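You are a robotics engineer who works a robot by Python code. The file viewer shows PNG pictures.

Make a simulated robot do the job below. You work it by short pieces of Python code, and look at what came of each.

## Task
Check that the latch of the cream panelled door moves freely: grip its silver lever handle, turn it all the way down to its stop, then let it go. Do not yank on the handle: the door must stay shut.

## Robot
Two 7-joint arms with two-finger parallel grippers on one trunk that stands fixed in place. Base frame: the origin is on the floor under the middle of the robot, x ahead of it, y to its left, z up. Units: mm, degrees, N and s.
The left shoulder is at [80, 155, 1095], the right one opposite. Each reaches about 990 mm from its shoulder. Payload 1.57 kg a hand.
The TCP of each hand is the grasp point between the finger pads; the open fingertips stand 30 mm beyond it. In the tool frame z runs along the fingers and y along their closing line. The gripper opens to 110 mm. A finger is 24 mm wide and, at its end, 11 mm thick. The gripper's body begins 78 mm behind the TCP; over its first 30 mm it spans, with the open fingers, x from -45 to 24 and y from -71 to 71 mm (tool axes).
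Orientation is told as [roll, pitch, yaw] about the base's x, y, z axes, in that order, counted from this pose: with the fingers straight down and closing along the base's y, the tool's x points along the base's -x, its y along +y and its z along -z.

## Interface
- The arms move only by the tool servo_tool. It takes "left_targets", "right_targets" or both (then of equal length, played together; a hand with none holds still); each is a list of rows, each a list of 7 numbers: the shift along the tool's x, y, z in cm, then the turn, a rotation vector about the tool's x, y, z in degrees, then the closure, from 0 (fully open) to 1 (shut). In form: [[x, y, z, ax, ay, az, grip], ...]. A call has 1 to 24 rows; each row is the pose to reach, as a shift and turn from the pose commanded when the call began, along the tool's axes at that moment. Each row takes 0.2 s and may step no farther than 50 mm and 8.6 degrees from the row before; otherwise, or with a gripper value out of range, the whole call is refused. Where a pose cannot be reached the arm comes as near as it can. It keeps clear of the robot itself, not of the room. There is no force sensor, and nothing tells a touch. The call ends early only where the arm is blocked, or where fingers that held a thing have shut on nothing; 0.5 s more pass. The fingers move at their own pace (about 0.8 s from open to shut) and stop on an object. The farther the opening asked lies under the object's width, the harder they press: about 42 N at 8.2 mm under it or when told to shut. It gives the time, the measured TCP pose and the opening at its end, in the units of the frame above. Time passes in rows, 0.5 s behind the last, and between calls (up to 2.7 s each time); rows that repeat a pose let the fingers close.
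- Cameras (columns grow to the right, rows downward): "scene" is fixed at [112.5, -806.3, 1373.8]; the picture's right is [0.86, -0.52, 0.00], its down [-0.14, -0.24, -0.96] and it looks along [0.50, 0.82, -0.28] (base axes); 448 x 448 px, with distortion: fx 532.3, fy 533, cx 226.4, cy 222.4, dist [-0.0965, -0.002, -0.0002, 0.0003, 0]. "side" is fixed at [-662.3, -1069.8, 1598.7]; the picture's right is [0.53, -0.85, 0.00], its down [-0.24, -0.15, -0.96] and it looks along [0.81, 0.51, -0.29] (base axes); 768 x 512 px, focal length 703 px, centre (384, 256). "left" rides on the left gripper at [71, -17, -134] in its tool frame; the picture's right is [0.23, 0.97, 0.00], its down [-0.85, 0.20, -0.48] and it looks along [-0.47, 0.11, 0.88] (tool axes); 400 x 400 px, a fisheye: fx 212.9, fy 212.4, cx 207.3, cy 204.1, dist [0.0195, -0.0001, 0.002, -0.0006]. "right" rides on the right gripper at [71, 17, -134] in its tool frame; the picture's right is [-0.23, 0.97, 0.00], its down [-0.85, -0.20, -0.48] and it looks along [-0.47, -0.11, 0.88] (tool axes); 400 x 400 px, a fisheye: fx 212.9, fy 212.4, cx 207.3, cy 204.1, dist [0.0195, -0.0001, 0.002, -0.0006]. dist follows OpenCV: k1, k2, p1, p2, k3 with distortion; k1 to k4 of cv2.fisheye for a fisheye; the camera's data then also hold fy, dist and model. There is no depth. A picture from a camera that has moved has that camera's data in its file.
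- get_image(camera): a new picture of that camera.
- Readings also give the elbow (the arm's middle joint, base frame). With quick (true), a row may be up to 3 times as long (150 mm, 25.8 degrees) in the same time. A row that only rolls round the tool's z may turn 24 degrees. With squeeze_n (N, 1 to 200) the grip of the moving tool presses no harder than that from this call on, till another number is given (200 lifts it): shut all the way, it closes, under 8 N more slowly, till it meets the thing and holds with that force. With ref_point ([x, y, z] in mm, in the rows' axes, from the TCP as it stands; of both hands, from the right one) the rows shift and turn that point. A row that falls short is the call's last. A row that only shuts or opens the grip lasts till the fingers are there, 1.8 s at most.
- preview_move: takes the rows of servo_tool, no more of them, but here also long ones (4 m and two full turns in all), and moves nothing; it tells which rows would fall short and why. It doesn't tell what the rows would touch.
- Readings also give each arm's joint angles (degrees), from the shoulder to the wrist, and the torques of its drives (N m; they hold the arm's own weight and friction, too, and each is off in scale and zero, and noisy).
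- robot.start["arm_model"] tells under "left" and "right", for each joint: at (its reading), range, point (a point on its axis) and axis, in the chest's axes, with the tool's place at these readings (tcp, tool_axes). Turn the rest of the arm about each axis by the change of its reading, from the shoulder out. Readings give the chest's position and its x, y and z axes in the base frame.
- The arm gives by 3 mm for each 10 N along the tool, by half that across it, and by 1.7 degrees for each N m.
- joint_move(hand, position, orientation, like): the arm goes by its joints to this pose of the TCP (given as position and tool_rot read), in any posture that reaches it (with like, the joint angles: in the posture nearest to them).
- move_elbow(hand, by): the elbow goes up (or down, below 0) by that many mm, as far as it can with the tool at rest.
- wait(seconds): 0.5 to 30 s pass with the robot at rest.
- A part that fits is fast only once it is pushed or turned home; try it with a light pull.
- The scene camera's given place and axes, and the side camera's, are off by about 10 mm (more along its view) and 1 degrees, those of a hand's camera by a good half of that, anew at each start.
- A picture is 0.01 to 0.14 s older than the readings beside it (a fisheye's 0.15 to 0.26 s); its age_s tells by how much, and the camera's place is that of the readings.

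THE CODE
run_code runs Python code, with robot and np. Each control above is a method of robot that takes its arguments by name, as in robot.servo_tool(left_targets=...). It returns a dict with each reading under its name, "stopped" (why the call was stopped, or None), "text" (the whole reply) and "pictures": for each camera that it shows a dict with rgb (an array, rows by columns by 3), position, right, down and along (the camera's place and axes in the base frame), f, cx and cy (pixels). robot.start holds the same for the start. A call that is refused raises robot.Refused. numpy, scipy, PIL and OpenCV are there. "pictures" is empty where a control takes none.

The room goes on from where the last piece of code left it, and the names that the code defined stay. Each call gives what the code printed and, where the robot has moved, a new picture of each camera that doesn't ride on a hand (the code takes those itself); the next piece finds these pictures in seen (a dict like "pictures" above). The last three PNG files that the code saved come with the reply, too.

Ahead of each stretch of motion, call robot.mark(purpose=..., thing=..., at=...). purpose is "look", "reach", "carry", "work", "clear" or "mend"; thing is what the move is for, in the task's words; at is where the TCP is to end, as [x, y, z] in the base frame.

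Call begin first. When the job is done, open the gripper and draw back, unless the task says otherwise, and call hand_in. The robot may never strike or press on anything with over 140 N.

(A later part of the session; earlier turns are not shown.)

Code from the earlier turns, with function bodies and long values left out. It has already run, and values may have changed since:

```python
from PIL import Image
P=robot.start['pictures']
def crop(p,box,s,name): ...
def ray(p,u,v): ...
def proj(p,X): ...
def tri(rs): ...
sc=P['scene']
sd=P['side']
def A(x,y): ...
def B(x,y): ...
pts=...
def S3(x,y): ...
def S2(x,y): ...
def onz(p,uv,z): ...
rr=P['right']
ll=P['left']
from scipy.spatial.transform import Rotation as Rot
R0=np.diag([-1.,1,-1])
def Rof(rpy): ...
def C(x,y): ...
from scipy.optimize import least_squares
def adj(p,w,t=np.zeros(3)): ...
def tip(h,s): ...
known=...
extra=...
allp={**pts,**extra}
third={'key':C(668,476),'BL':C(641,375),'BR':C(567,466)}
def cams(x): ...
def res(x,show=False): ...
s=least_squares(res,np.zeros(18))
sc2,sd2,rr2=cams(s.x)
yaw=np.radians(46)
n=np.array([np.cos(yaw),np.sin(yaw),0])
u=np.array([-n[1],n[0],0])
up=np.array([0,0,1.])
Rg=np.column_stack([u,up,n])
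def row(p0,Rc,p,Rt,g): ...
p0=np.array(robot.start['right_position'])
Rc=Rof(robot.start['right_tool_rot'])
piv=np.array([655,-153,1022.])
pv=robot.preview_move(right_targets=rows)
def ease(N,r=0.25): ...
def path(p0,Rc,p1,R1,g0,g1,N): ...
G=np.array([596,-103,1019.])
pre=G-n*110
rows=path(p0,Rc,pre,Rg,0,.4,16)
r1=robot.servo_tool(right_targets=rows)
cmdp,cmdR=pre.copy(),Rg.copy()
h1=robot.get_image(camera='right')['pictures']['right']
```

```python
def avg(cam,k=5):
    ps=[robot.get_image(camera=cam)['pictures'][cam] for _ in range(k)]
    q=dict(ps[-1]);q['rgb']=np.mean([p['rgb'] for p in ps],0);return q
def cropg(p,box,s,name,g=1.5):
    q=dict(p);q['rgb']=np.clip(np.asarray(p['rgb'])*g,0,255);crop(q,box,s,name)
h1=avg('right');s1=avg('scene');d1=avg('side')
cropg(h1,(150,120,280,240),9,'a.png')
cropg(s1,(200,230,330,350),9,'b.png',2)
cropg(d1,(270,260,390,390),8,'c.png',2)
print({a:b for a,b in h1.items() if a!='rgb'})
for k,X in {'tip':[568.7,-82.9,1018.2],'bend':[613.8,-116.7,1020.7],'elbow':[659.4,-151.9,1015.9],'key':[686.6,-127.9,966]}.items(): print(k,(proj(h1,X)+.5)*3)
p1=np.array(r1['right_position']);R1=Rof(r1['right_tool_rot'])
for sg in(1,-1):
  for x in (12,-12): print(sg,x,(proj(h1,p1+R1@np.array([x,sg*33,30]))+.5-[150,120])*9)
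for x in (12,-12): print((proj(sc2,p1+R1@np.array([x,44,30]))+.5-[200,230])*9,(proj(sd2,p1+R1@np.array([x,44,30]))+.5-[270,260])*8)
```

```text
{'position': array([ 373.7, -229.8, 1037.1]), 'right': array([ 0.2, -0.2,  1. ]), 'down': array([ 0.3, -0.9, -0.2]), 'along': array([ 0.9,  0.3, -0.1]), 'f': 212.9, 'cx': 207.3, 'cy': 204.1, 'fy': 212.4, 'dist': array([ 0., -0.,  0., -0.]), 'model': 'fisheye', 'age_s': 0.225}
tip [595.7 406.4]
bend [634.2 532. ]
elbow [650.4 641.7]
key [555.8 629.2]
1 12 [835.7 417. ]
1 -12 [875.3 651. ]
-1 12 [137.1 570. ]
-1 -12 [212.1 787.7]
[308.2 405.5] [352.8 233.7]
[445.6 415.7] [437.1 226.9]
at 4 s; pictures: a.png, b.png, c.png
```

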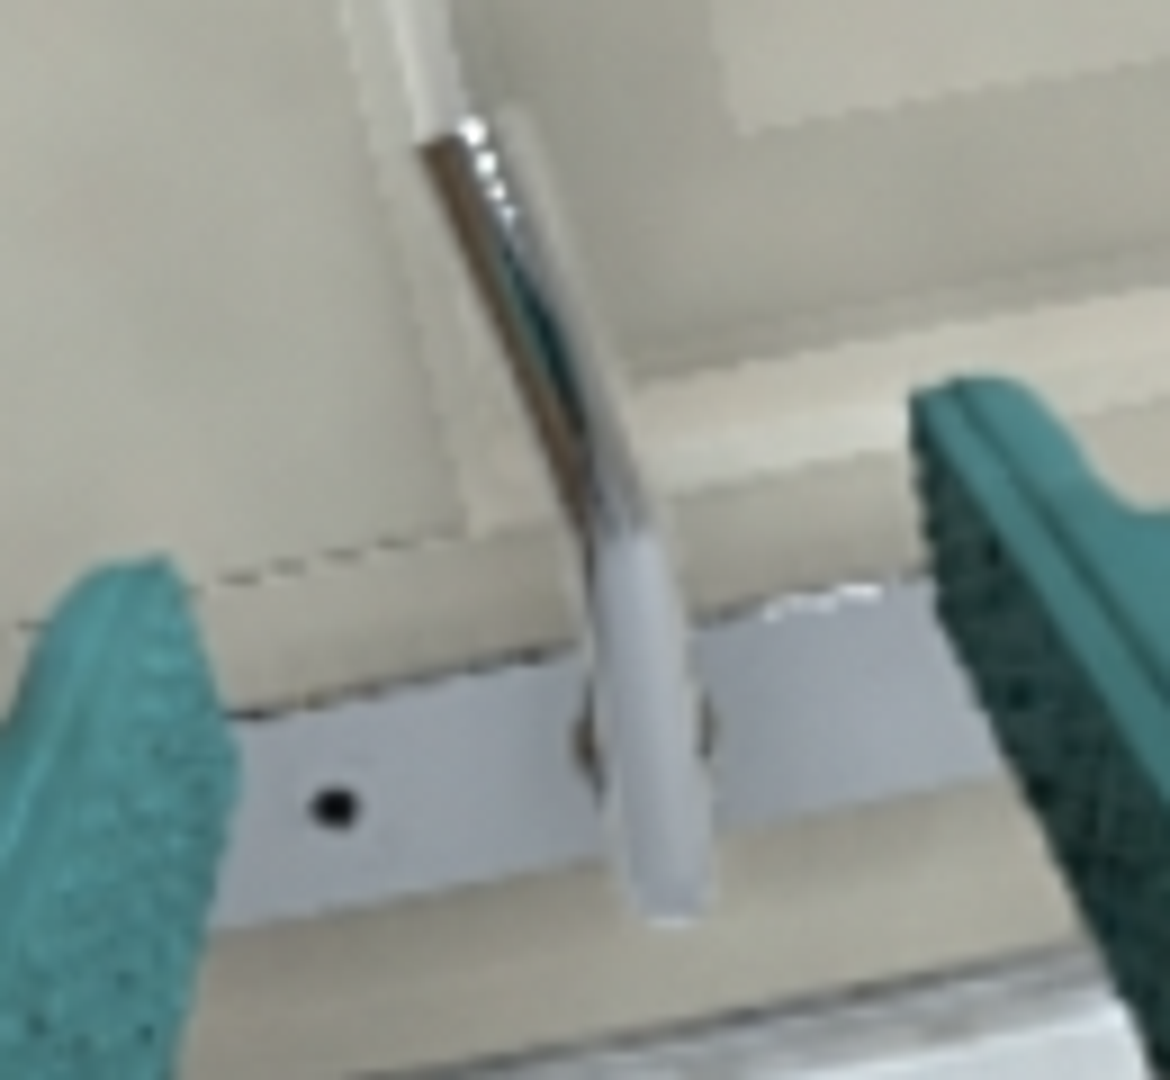

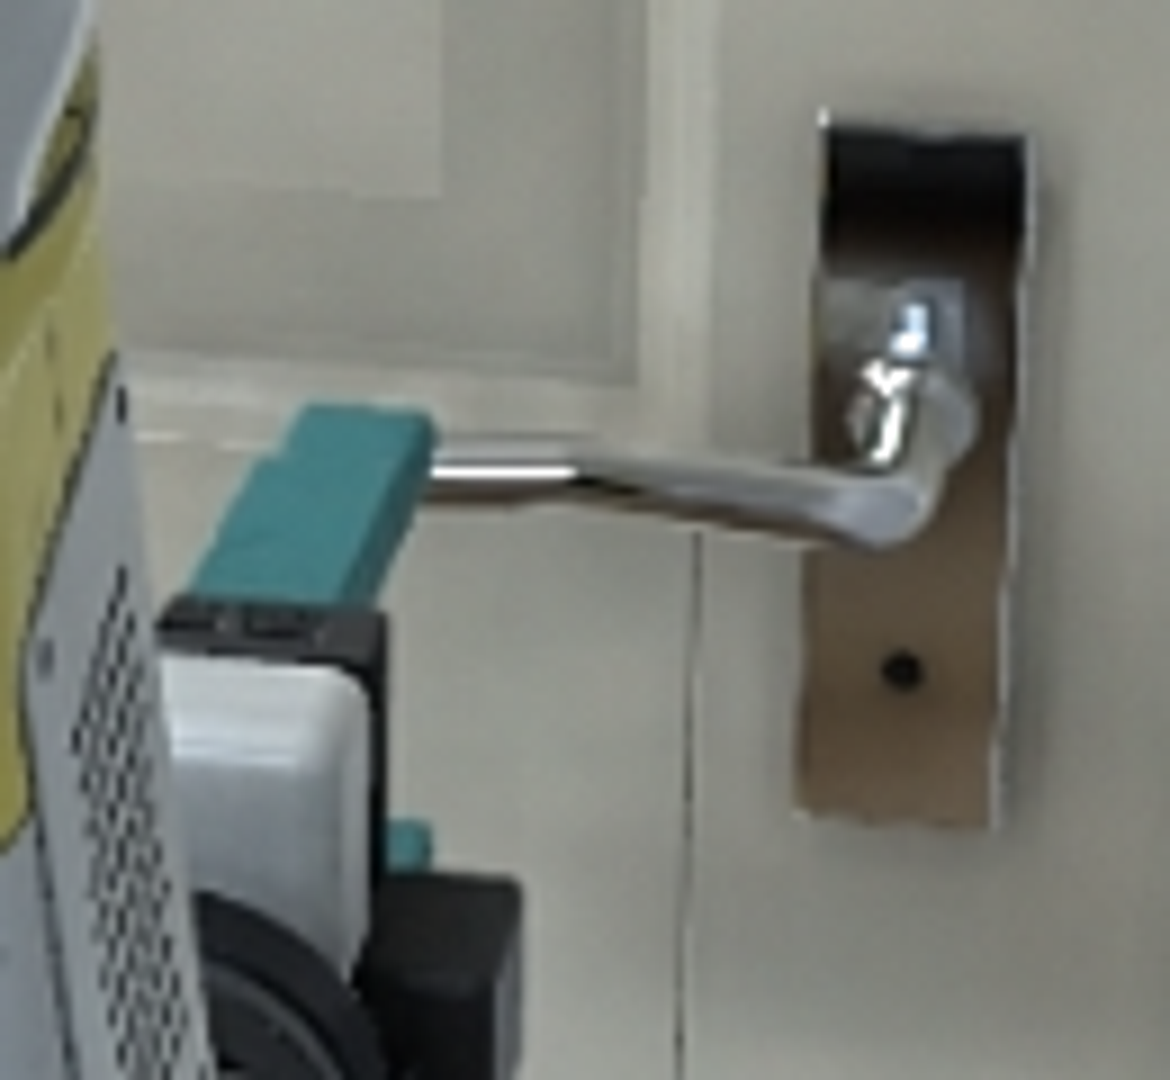

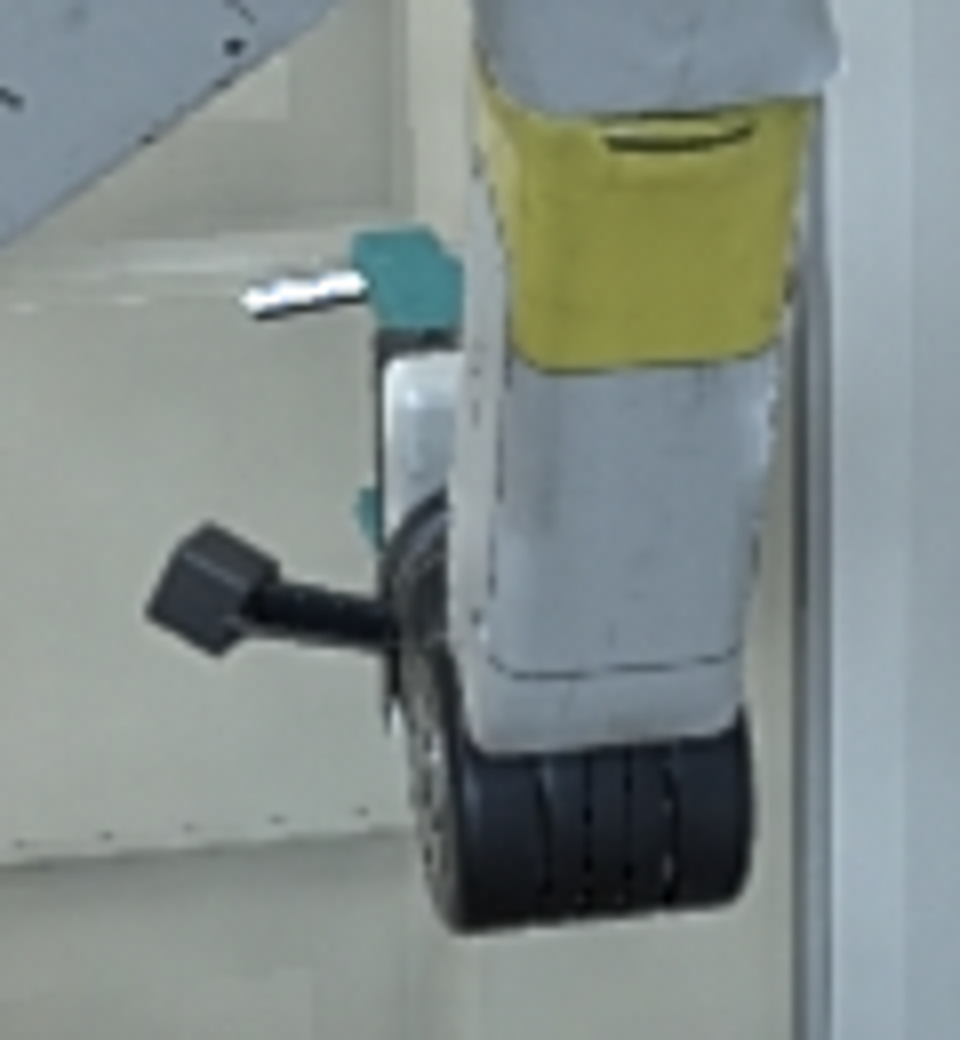

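```python
def H9(x,y): return (150+(x+.5)/9-.5,120+(y+.5)/9-.5)
def Sc9(x,y): return (200+(x+.5)/9-.5,230+(y+.5)/9-.5)
def Sd8(x,y): return (270+(x+.5)/8-.5,260+(y+.5)/8-.5)
Rs=Rof(robot.start['right_tool_rot']);ps=np.array(robot.start['right_position'])
def hadj(p,Rt,x): return adj(p,Rt@x[12:15],Rt@x[15:18])
def cams(x): return [adj(sc,x[0:3],x[3:6]),adj(sd,x[6:9],x[9:12]),hadj(rr,Rs,x),hadj(h1,R1,x)]
obs={k:[(0,a,.7),(1,b,.7)] for k,(a,b) in allp.items()}
obs['inBR']=[(0,Sc9(441,197),.7),(1,B(160,247),.7),(3,H9(740,137),.7)]
obs['root']=[(0,Sc9(912,415),.7),(1,B(548,358),1),(3,H9(645,735),.7)]
obs['elbow']=[(0,Sc9(880,507),1),(1,B(566,428),1),(3,H9(663,880),1.5)]
obs['bend']=[(0,Sc9(575,473),1),(1,B(345,435),1),(3,H9(620,520),1.5)]
for k in third: obs[k].append((2,third[k],.7))
obs['lowTR'].append((2,C(497,200),1))
for k,uv,w in [('key',H9(335,807),.4),('tip',H9(472,125),1),('upBR',H9(468,528),1),('upBL',S3(488,55),1.5),('lowTL',S3(159,200),1.5),('lowTR',S3(296,607),1.5)]: obs[k].append((3,uv,w))
def res(x,show=False):
    c=cams(x);r=[];e=x[18]
    kn=known+[(0,p1+R1@[11,44,30],Sc9(306,404)),(0,p1+R1@[-11,44,30],Sc9(432,412)),(1,p1+R1@[11,44,30],Sd8(353,232)),(1,p1+R1@[-11,44,30],Sd8(432,227)),
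       (3,p1+R1@[12,33+e,30],H9(912,390)),(3,p1+R1@[12,-33-e,30],H9(168,553)),(3,p1+R1@[-12,-33-e,30],H9(241,765)),
       (2,ps+Rs@[12,55+e,30],S2(1355-800,317)),(2,ps+Rs@[12,-55-e,30],S2(1090-800,375)),(2,ps+Rs@[-12,-55-e,30],S2(1107-800,421))]
    for i,X,uv in kn:
        r+=list((proj(c[i],X)-uv)/1.0)
        if show: print(i,proj(c[i],X)-uv,end=';')
    out={}
    nn=np.array([np.cos(np.radians(x[19])),np.sin(np.radians(x[19])),0])
    for j,(k,ob) in enumerate(obs.items()):
        X=x[22+3*j:25+3*j];out[k]=X
        for i,uv,w in ob: r+=list((proj(c[i],X)-uv)/w)
        if k in extra: r.append((X@nn-x[20])/1.)
        if k in('key','TL','TR','BL','BR'): r.append((X@nn-x[21])/1.5)
        if show: print('\n',k,X,'door',np.array([X@np.cross(up,nn),X[2],X@nn]),[np.round(proj(c[i],X)-uv,1).tolist() for i,uv,w in ob],end='')
    r+=list(x[:19]/np.array([.6]*3+[8]*3+[.6]*3+[8]*3+[.4]*3+[4]*3+[2]))
    return out if show else np.array(r)
c0=cams(np.r_[s.x[:12],np.zeros(6)])
x0=np.r_[s.x[:12],np.zeros(7),46,385,380,np.concatenate([tri([ray(c0[i],*uv) for i,uv,w in ob])[0] for ob in obs.values()])]
s2=least_squares(res,x0,loss='soft_l1');print(s2.x[:22],s2.cost);Q=res(s2.x,True)
cov=np.linalg.inv(s2.jac.T@s2.jac);print('\n',np.sqrt(np.diag(cov))[:40])
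```

```text
[  0.1  -0.   -0.9  -0.3   6.2  -2.6  -0.5  -0.   -0.1   1.3  -1.7  -2.4
  -0.3  -0.3  -0.6  -1.1  -6.2   3.9   0.9  46.4 390.1 378.2] 21.32751739902014
0 [-0.1 -0.3];0 [0.2 0.1];0 [-0.   0.3];0 [-0.5 -0.1];1 [ 0.5 -0.1];1 [-0.3  0.1];0 [0.7 0.1];0 [0.7 0.2];1 [0.2 0.1];1 [-0. -0.];3 [-1.5  1.1];3 [-1.   0.2];3 [-0.9  1.5];2 [ 1.2 -0.8];2 [ 0.7 -1.9];2 [ 1.3 -0.8];
 tip [ 567.9  -84.6 1018.9] door [-469.4 1018.9  330.6] [[0.0, 0.2], [0.1, -0.2], [-0.0, -0.1]]
 bend [ 606.7 -124.4 1025.4] door [-525.  1025.4  328.5] [[-0.4, -0.5], [0.1, -0.2], [-0.7, 0.7]]
 elbow [ 649.8 -161.6 1021.4] door [-581.9 1021.4  331.4] [[-0.5, -0.1], [1.2, -0.2], [-0.4, -0.1]]
 key [ 684.9 -130.3  967.6] door [-585.6  967.6  378.3] [[0.0, -0.3], [-0.0, -0.1], [0.3, -0.1], [-0.1, 0.1]]
 TL [ 670.9 -117.1 1080.9] door [-566.4 1080.9  378.2] [[0.1, -0.1], [-0.1, 0.2]]
 TR [ 698.9 -143.9 1081. ] door [-605.2 1081.   378.2] [[0.1, -0.3], [-0.1, 0.5]]
 BL [ 671.  -117.   934.5] door [-566.4  934.5  378.3] [[0.1, 0.1], [0.1, -0.1], [0.3, -0.2]]
 BR [ 698.7 -143.5  933.6] door [-604.7  933.6  378.3] [[-0.2, 0.2], [-0.0, -0.3], [-0.2, 0.1]]
 root [ 685.7 -128.2 1021.6] door [-584.8 1021.6  380.3] [[-0.2, -0.5], [0.1, 0.1], [-0.3, 0.3]]
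 lowTL [493.7  68.5 821.7] door [-310.   821.7  390.2] [[-1.0, -0.1], [0.4, -0.2], [-0.5, 1.5]]
 lowTR [662.4 -92.6 820.9] door [-543.4  820.9  390. ] [[0.2, 0.0], [0.2, 0.0], [0.0, -0.6], [0.4, -1.3]]
 upBL [ 495.5   66.4 1003.4] door [-312.8 1003.4  390. ] [[-0.2, 0.2], [-0.4, 0.2], [2.5, 2.8]]
 upBR [ 663.1  -93.3 1003.7] door [-544.3 1003.7  390.1] [[0.8, 0.4], [-0.5, 0.5], [2.1, -0.9]]
 L_BL [ 258.   292.9 1003.1] door [  15.4 1003.1  390. ] [[0.1, 0.0], [-0.1, -0.0]]
 inBR [ 623.1  -56.2 1055.8] door [-489.8 1055.8  389.3] [[0.0, 0.2], [-0.2, -0.3], [0.0, 0.1]]
 [0.1 0.2 0.2 3.9 1.5 2.6 0.2 0.2 0.2 6.9 5.  5.6 0.3 0.3 0.2 1.1 1.2 1.8
 0.8 0.7 5.9 7.8 2.7 2.5 1.3 3.7 3.  1.8 3.7 2.5 1.7 2.6 1.5 1.3 2.6 2.3
 1.6 2.8 2.3 1.7]
at 4 s; pictures: none, as the robot has not moved
```

```python
yaw=np.radians(46.3)
n=np.array([np.cos(yaw),np.sin(yaw),0]);u=np.array([-n[1],n[0],0])
Rg=np.column_stack([u,up,n])
piv=np.array([685.2,-129.2,1021.5])-n*49
def Mturn(a): return Rot.from_rotvec(-n*np.radians(a)).as_matrix()
G=piv+u*85+up*1.0-n*1
Rgrip=Mturn(6)@Rg
cur=0.7*p1+0.3*cmdp
rows=path(cur,cmdR,G,Rgrip,.4,.55,7)
robot.mark(purpose='reach',thing='silver lever handle',at=[float(x) for x in G])
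r2=robot.servo_tool(right_targets=rows);print(G,piv);print(r2['text'])
cmdp,cmdR=G.copy(),Rgrip.copy()
h2=avg('right');s_2=avg('scene')
cropg(h2,(80,60,340,320),4,'a.png');cropg(s_2,(200,230,330,350),8,'b.png',2)
```

```text
[ 589.2 -106.6 1022.5] [ 651.3 -164.6 1021.5]
time: 6.2
left_position: [351.3, 48.4, 1174.6]
left_tool_rot: [0.1, 0.0, 0.0]
left_gripper_width: 110.0
left_joint angles: [-19.8, -9.7, 9.0, 120.9, -6.9, 73.2, 30.9]
left_joint torques: [-0.77, -5.38, 1.21, -8.8, 0.05, 0.05, -0.1]
left_elbow: [51.7, 222.9, 1483.8]
right_position: [588.3, -103.2, 1022.9]
right_tool_rot: [90.3, -6.0, -43.7]
right_gripper_width: 50.0
right_joint angles: [47.7, 42.7, 30.3, 132.9, 107.4, 62.2, -100.6]
right_joint torques: [-3.04, -19.5, 4.31, -1.92, 0.0, 1.05, -0.05]
right_elbow: [290.0, -398.7, 1325.3]
right joints allow a turn about the tool's z of: [350.0, -70.0]
chest position: [83.2, -0.2, 1095.6]
chest axes: [[1.0, 0.0, -0.0025], [0.0, 1.0, 0.0007], [0.0025, -0.0007, 1.0]]
at 6 s; pictures: scene, side, a.png, b.png
```

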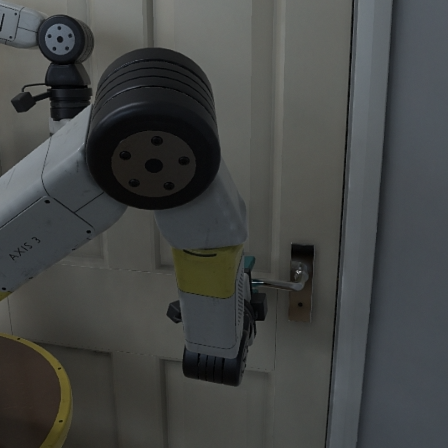

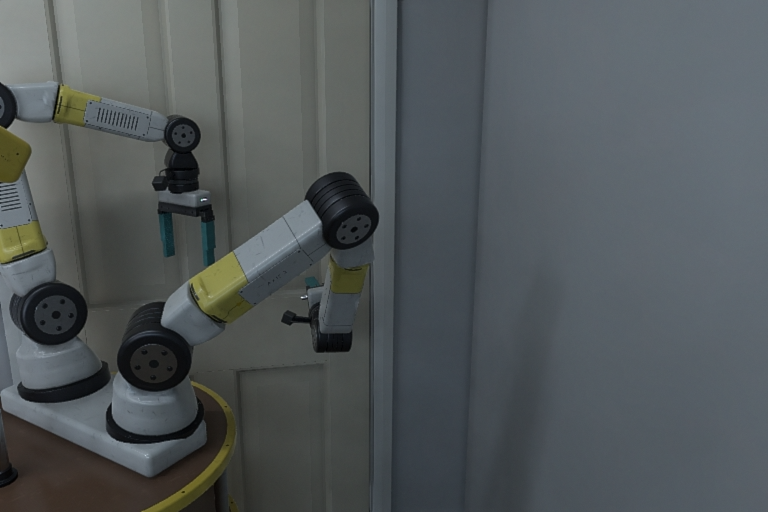

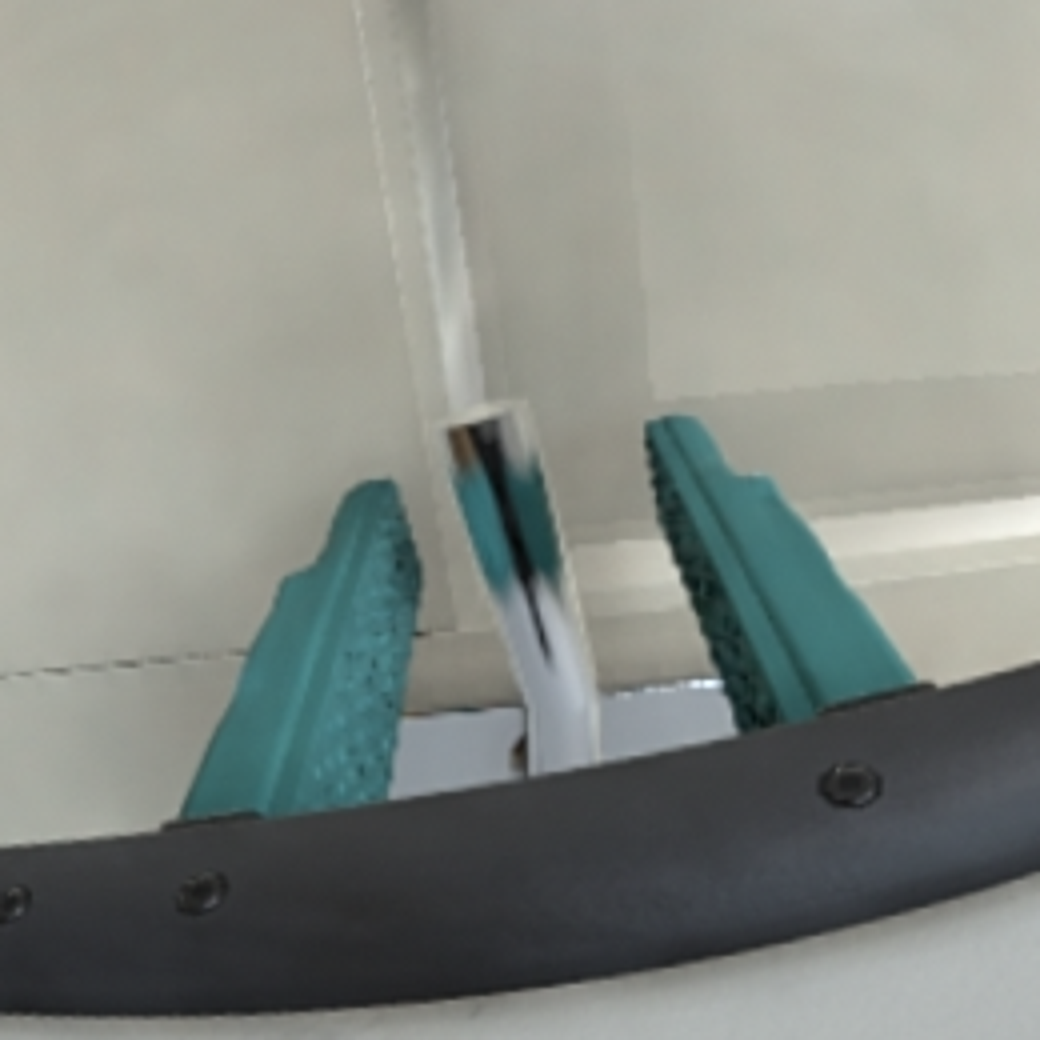

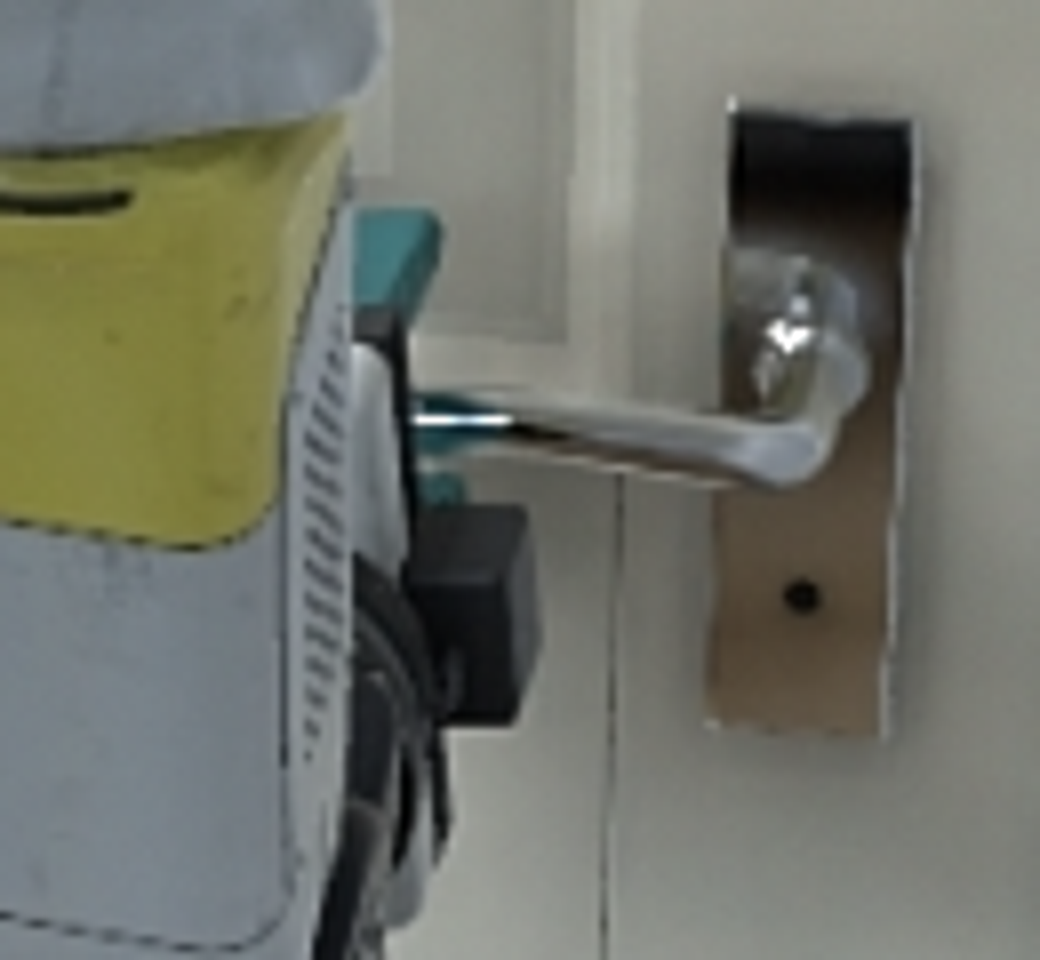

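```python
AM=robot.start['arm_model']['right']
def fk(r):
    q=np.radians(np.array(r['right_joint angles'])-AM['at']);Rr=np.eye(3);t=np.zeros(3);ax=[];pt=[]
    for i in range(7):
        a=np.array(AM['axis'][i]);p=np.array(AM['point'][i]);ax.append(Rr@a);pt.append(Rr@p+t)
        M=Rot.from_rotvec(a*q[i]).as_matrix();t=t+Rr@(p-M@p);Rr=Rr@M
    X=Rr@np.array(AM['tcp'])+t
    J=np.array([np.r_[np.cross(a,(X-p)/1000),a] for a,p in zip(ax,pt)]).T
    return X+np.array(r['chest position']),J
def rep(r,a):
    p=np.array(r['right_position'])-piv;Rm=Rof(r['right_tool_rot'])
    print('cmd',a,'ang %.1f r %.1f n %.1f'%(np.degrees(np.arctan2(-p[2],p@u)),np.hypot(p[2],p@u),p@n),'rot err',np.degrees(Rot.from_matrix((Mturn(a)@Rgrip).T@Rm).as_rotvec()),'pos err',(Mturn(a)@Rgrip).T@(p-Mturn(a)@(G2-piv)),'w',r['right_gripper_width'],r['right_joint torques'],r['stopped'])
p2=np.array(r2['right_position']);R2=Rof(r2['right_tool_rot'])
hc=hadj(h2,R2,s2.x)
for k in('tip','bend','root','upBR','inBR'): print(k,(proj(hc,Q[k])+.5-[80,60])*4)
G2=0.7*p2+0.3*G
def arc(a0,angs,g=1):
    pc=piv+Mturn(a0)@(G2-piv);Rc=Mturn(a0)@Rgrip
    return [row(pc,Rc,piv+Mturn(a)@(G2-piv),Mturn(a)@Rgrip,g) for a in angs]
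def at(a): return [float(x) for x in piv+Mturn(a)@(G2-piv)]
rep(r2,0)
r3=robot.servo_tool(right_targets=[[0,0,0,0,0,0,1]]);rep(r3,0)
h3=avg('right',3)
if 6<r3['right_gripper_width']<22:
    robot.mark(purpose='work',thing='silver lever handle',at=at(25))
    r4=robot.servo_tool(right_targets=arc(0,25*ease(7)));rep(r4,25);ang=25
    h4=avg('right',3);s_4=avg('scene',3)
    cropg(h3,(80,60,340,320),3,'a.png');cropg(h4,(80,60,340,320),3,'b.png');cropg(s_4,(200,230,330,350),6,'c.png',2)
    print('tau per 10N down',np.round(fk(r4)[1][:3].T@(-10*(Mturn(25)@Rgrip)[:,1]),2).tolist())
```

```text
tip [491.6 417.2]
bend [563.5 702.6]
root [554.9 761.3]
upBR [471.  626.9]
inBR [662.8 405.6]
cmd 0 ang -0.9 r 88.0 n 0.9 rot err [-0.3  0.  -0. ] pos err [0.9 0.2 0.6] w 50.0 [-3.04, -19.5, 4.31, -1.92, 0.0, 1.05, -0.05] None
cmd 0 ang 1.1 r 86.8 n 1.0 rot err [ 0.2 -0.1 -1. ] pos err [-0.1 -3.   0.7] w 16.1 [-3.71, -21.99, 7.96, -1.67, 0.01, 3.83, 0.79] None
cmd 25 ang 23.8 r 87.3 n 2.2 rot err [-0.3  0.1  0.3] pos err [0.1 0.6 1.9] w 15.6 [-1.36, -20.65, 3.13, -3.0, 0.74, 1.28, -0.17] None
tau per 10N down [2.6, 1.99, -4.07, -1.53, 1.33, -1.93, 0.0]
at 9 s; pictures: scene, side, a.png, b.png, c.png
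```

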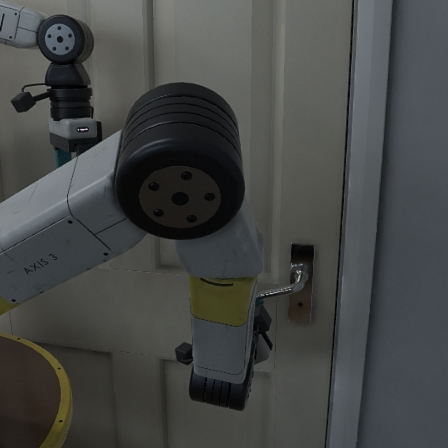

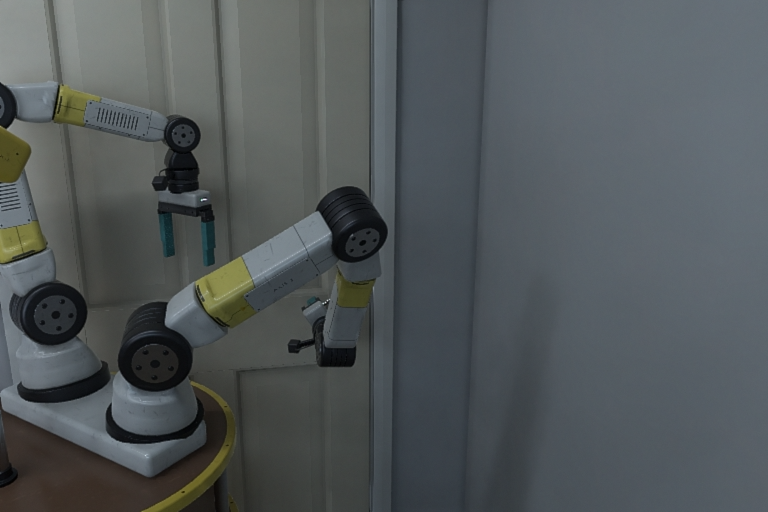

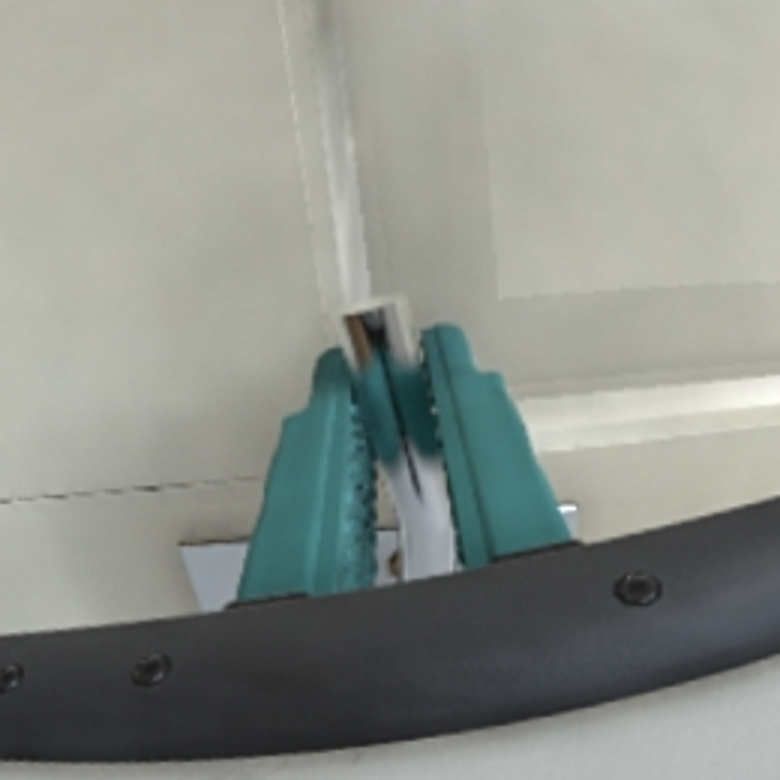

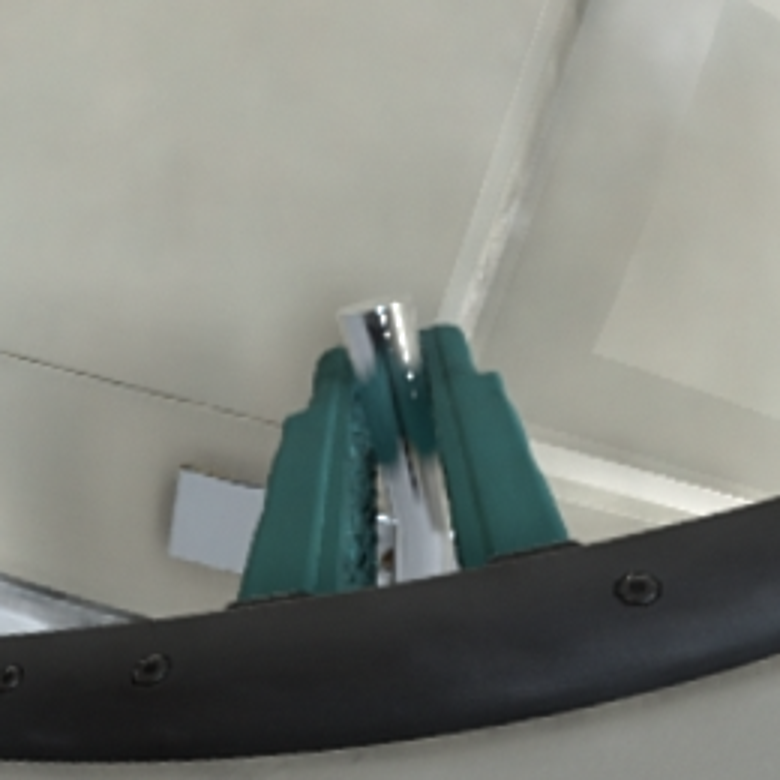

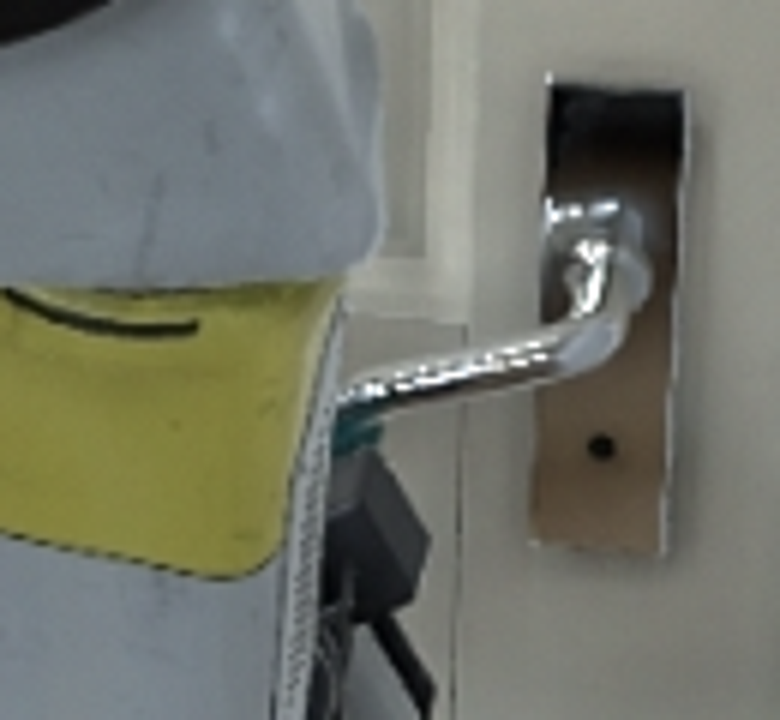

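```python
def lag(r,a):
    p=np.array(r['right_position'])-piv
    return ((Mturn(a)@Rgrip).T@(p-Mturn(a)@(G2-piv)))[1]
def dF(r,a,ref):
    v=(fk(r)[1][:3].T@(-(Mturn(a)@Rgrip)[:,1]))[[0,4,5]]
    d=(np.array(r['right_joint torques'])-ref['right_joint torques'])[[0,4,5]]
    return v@d/(v@v)
robot.mark(purpose='work',thing='silver lever handle',at=at(45))
log=[]
while ang<55:
    r=robot.servo_tool(right_targets=arc(ang,[ang+2.5,ang+5]));ang+=5;rep(r,ang);log.append((ang,r))
    print('  lag',lag(r,ang),'dF',dF(r,ang,r4))
    if r['stopped'] or lag(r,ang)>3 or dF(r,ang,r4)>12: break
h5=avg('right',3);s_5=avg('scene',3)
cropg(h5,(80,60,340,320),3,'b.png');cropg(s_5,(220,230,350,350),6,'c.png',2)
```

```text
cmd 30 ang 28.8 r 86.6 n 0.4 rot err [-0.2  0.2  0.1] pos err [-0.6  0.5  0.1] w 15.6 [-1.49, -20.48, 3.58, -3.5, 0.85, 1.2, 0.01] None
  lag 0.4761183029333208 dF -0.04641893810190348
cmd 35 ang 33.8 r 86.9 n 1.1 rot err [-0.1  0.2  0.1] pos err [-0.3  0.6  0.8] w 15.6 [-1.56, -20.63, 4.35, -2.52, 1.0, 1.03, -0.12] None
  lag 0.5622002499569068 dF 0.15485264050210445
cmd 40 ang 38.9 r 87.8 n 0.4 rot err [-0.2  0.1  0. ] pos err [0.6 0.5 0.1] w 15.6 [-1.73, -20.37, 3.64, -2.31, 0.61, 1.02, -0.16] None
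  lag 0.5239049857586695 dF -0.6569401664987877
cmd 45 ang 40.9 r 87.5 n 0.2 rot err [-0.7 -0.   1.9] pos err [-0.4  4.9 -0.1] w 15.6 [0.61, -20.61, 1.2, -6.28, 1.78, -0.58, -0.96] None
  lag 4.935961422946432 dF 6.658009287024593
at 12 s; pictures: scene, side, b.png, c.png
```

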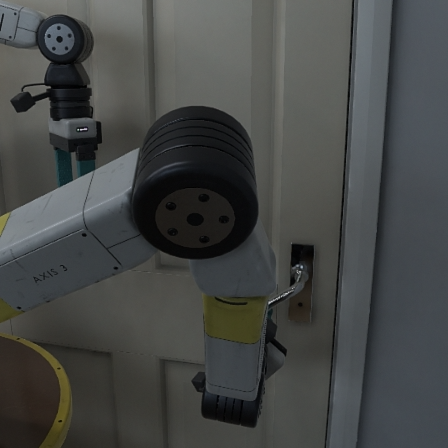

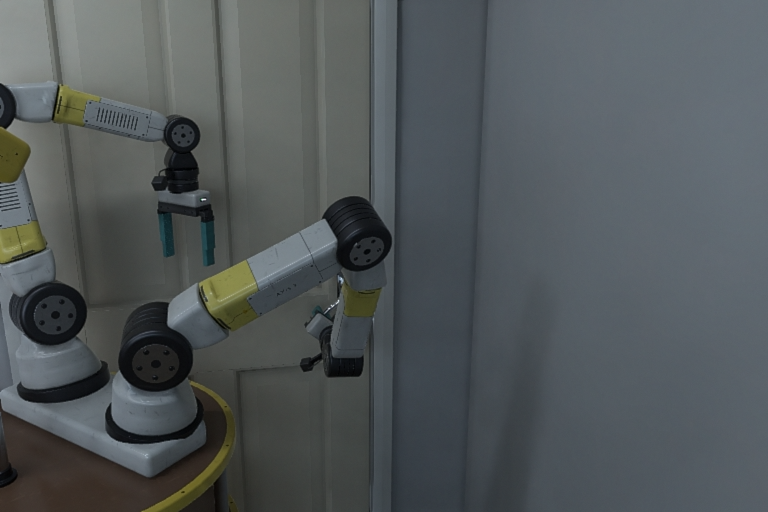

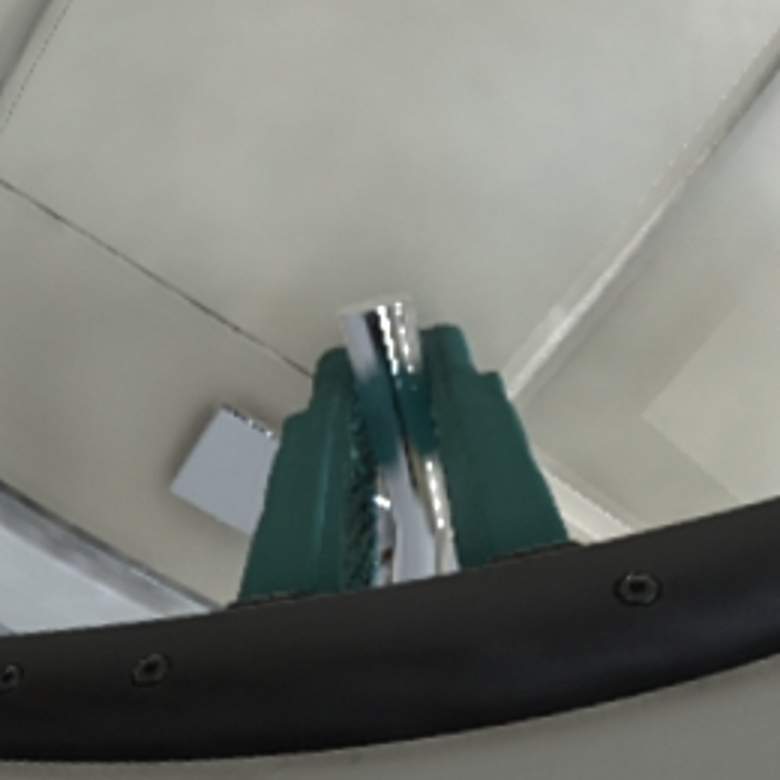

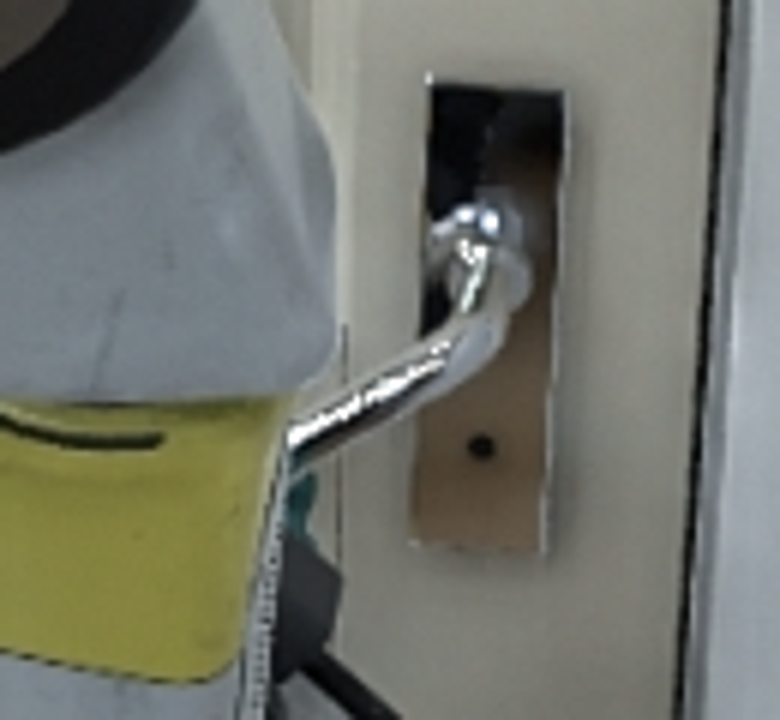

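```python
robot.mark(purpose='work',thing='silver lever handle',at=at(42))
r6=robot.servo_tool(right_targets=arc(ang,[ang+2]));ang+=2;rep(r6,ang);print(lag(r6,ang),dF(r6,ang,r4))
s_6=avg('scene',3)
cropg(s_6,(220,230,350,350),6,'c.png',2)
```

```text
cmd 47 ang 40.9 r 87.3 n 0.2 rot err [-1.2 -0.2  2.5] pos err [-1.1  7.9 -0.1] w 15.9 [0.62, -19.56, -1.68, -7.97, 2.67, -2.05, -1.42] None
7.879895036800352 8.643713669584244
at 12 s; pictures: scene, side, c.png
```

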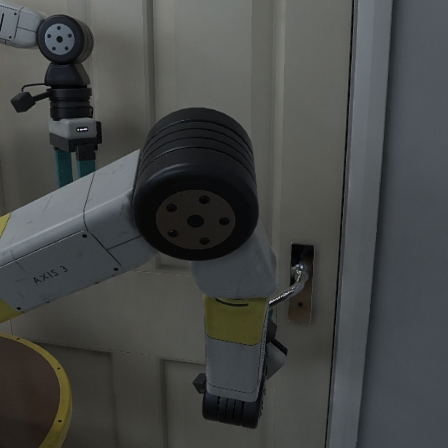

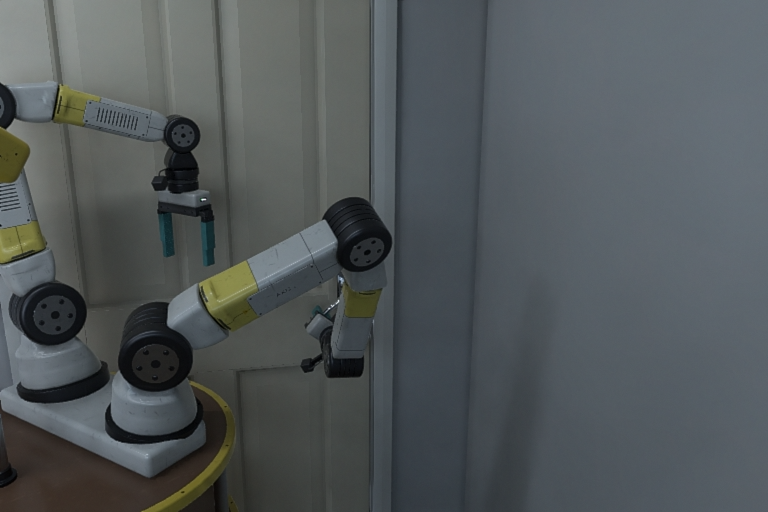

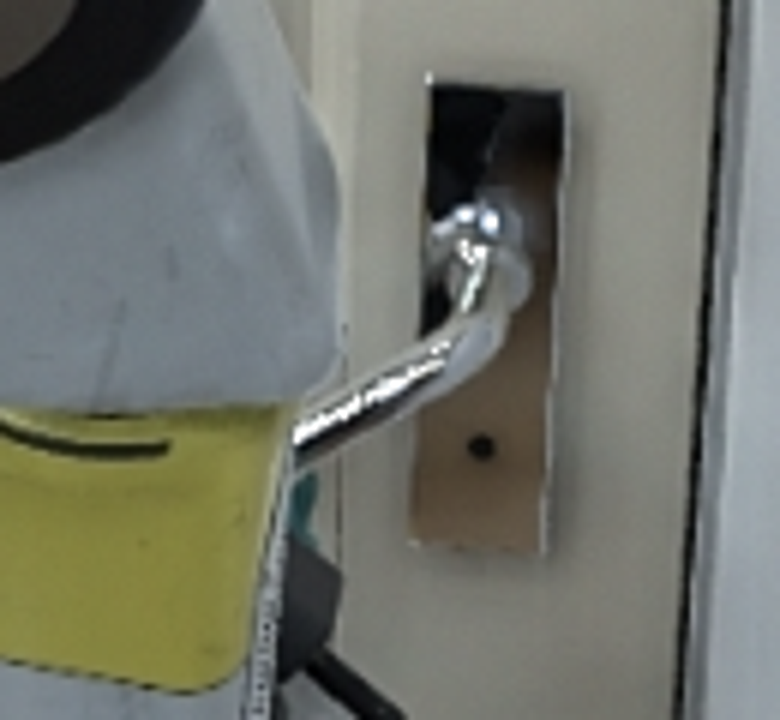

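```python
end=4
pe=np.array(at(end));Re=Mturn(end)@Rgrip
robot.mark(purpose='clear',thing='silver lever handle',at=[float(x) for x in pe-n*130])
rows=arc(ang,ang+(end-ang)*ease(9),g=.55)
rows[0][6]=1;rows[1][6]=1
r7=robot.servo_tool(right_targets=rows);ang=end;rep(r7,ang)
h7=avg('right',2);cropg(h7,(80,60,340,320),3,'a.png')
if r7['right_gripper_width']>45 and not r7['stopped']:
    r8=robot.servo_tool(right_targets=path(pe,Re,pe-n*130,Re,.55,0,7));print(r8['text'])
    h8=avg('right',3);s_8=avg('scene',5)
    cropg(h8,(0,0,400,400),2,'b.png')
    Image.fromarray(np.clip(np.hstack([np.asarray(p['rgb'],float)[220:350,220:370] for p in (sc,s1,s_8)])*2,0,255).astype(np.uint8)).resize((1800,520),Image.BICUBIC).save('c.png')
```

```text
cmd 4 ang 2.9 r 86.2 n 1.4 rot err [ 0.  -0.1  0.2] pos err [-1.   0.2  1.1] w 48.8 [-2.64, -19.51, 4.48, -1.4, -0.1, 1.24, -0.01] None
time: 16.1
left_position: [352.1, 48.1, 1174.8]
left_tool_rot: [0.1, 0.0, 0.0]
left_gripper_width: 110.0
left_joint angles: [-19.8, -9.6, 9.0, 120.9, -6.9, 73.2, 30.9]
left_joint torques: [-0.58, -5.38, 1.29, -8.74, -0.04, -0.02, -0.03]
left_elbow: [51.9, 220.3, 1482.8]
right_position: [499.5, -198.0, 1015.1]
right_tool_rot: [90.1, -9.8, -43.6]
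right_gripper_width: 110.0
right_joint angles: [61.6, 37.5, 21.9, 137.8, 87.8, 70.5, -99.1]
right_joint torques: [-2.03, -17.51, 3.47, -0.97, -0.01, 1.15, -0.03]
right_elbow: [220.6, -425.6, 1349.3]
right joints allow a turn about the tool's z of: [270.0, -70.0]
chest position: [82.6, -0.6, 1094.0]
chest axes: [[1.0, 0.0, -0.0021], [0.0, 1.0, 0.0008], [0.0021, -0.0008, 1.0]]
at 16 s; pictures: scene, side, a.png, b.png, c.png
```

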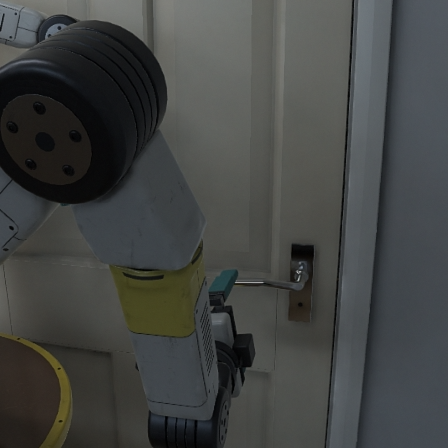

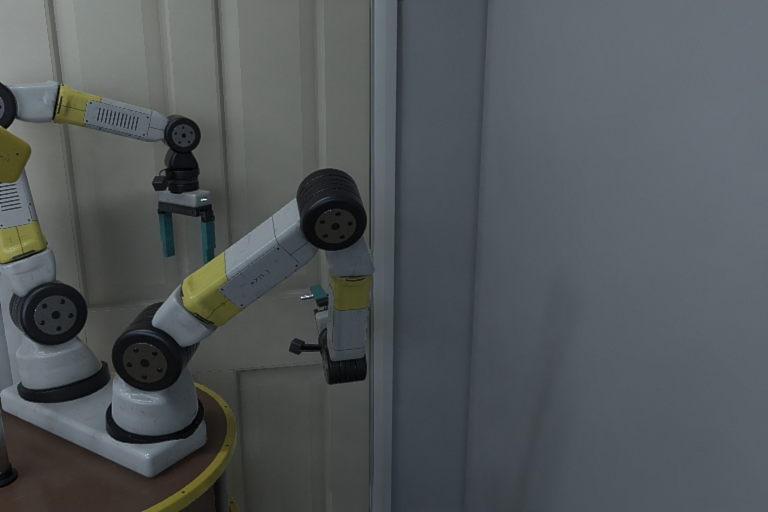

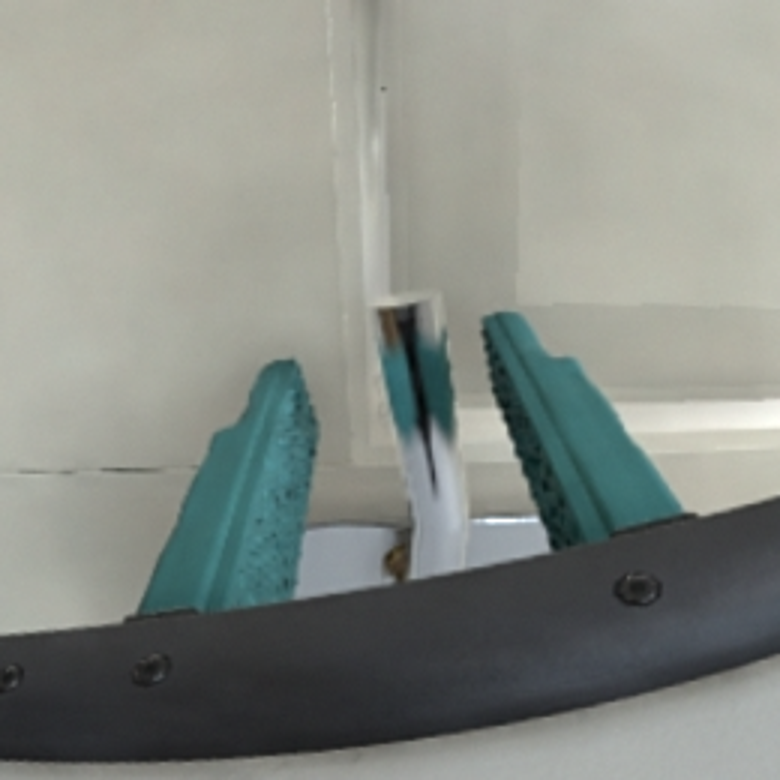

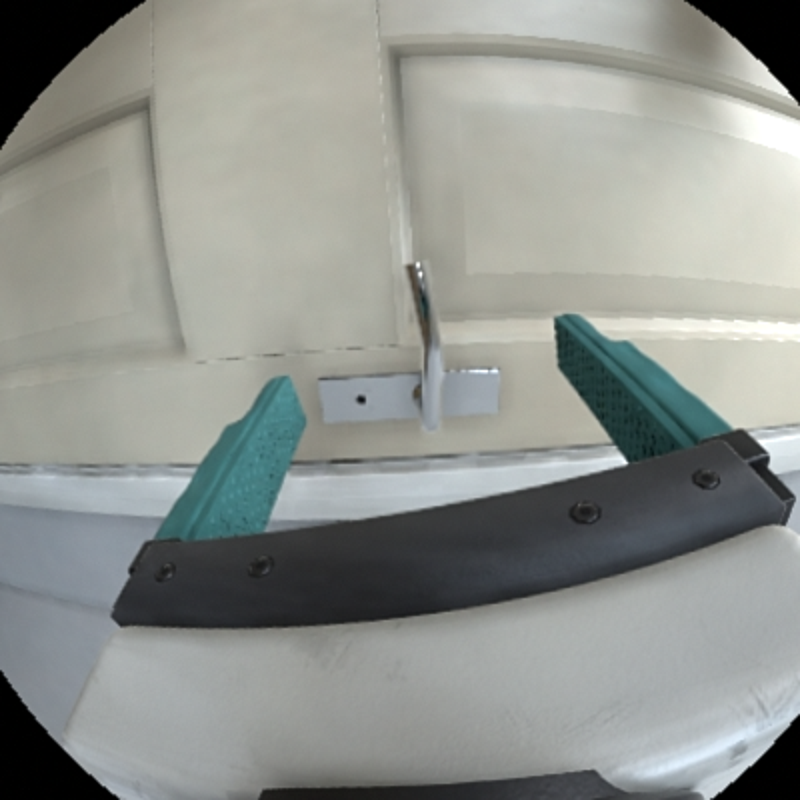

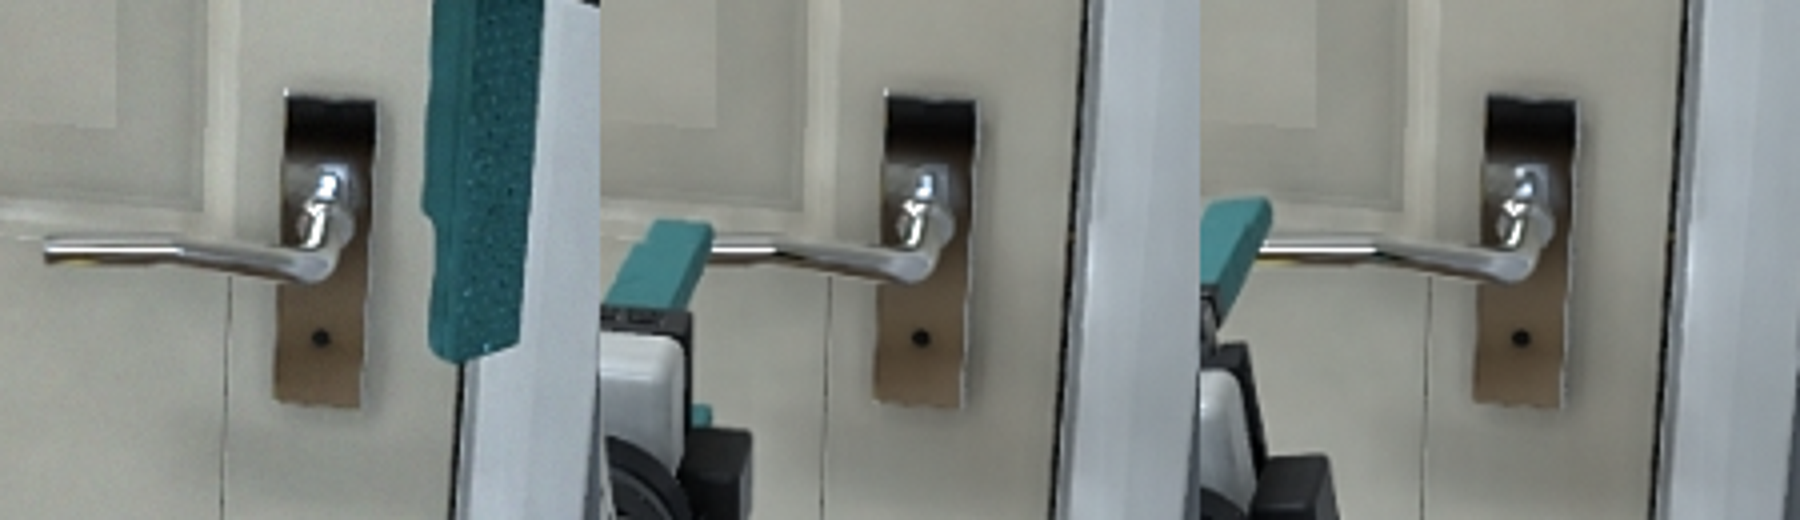

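Request:
hand_in()

```text
Handed in.
```

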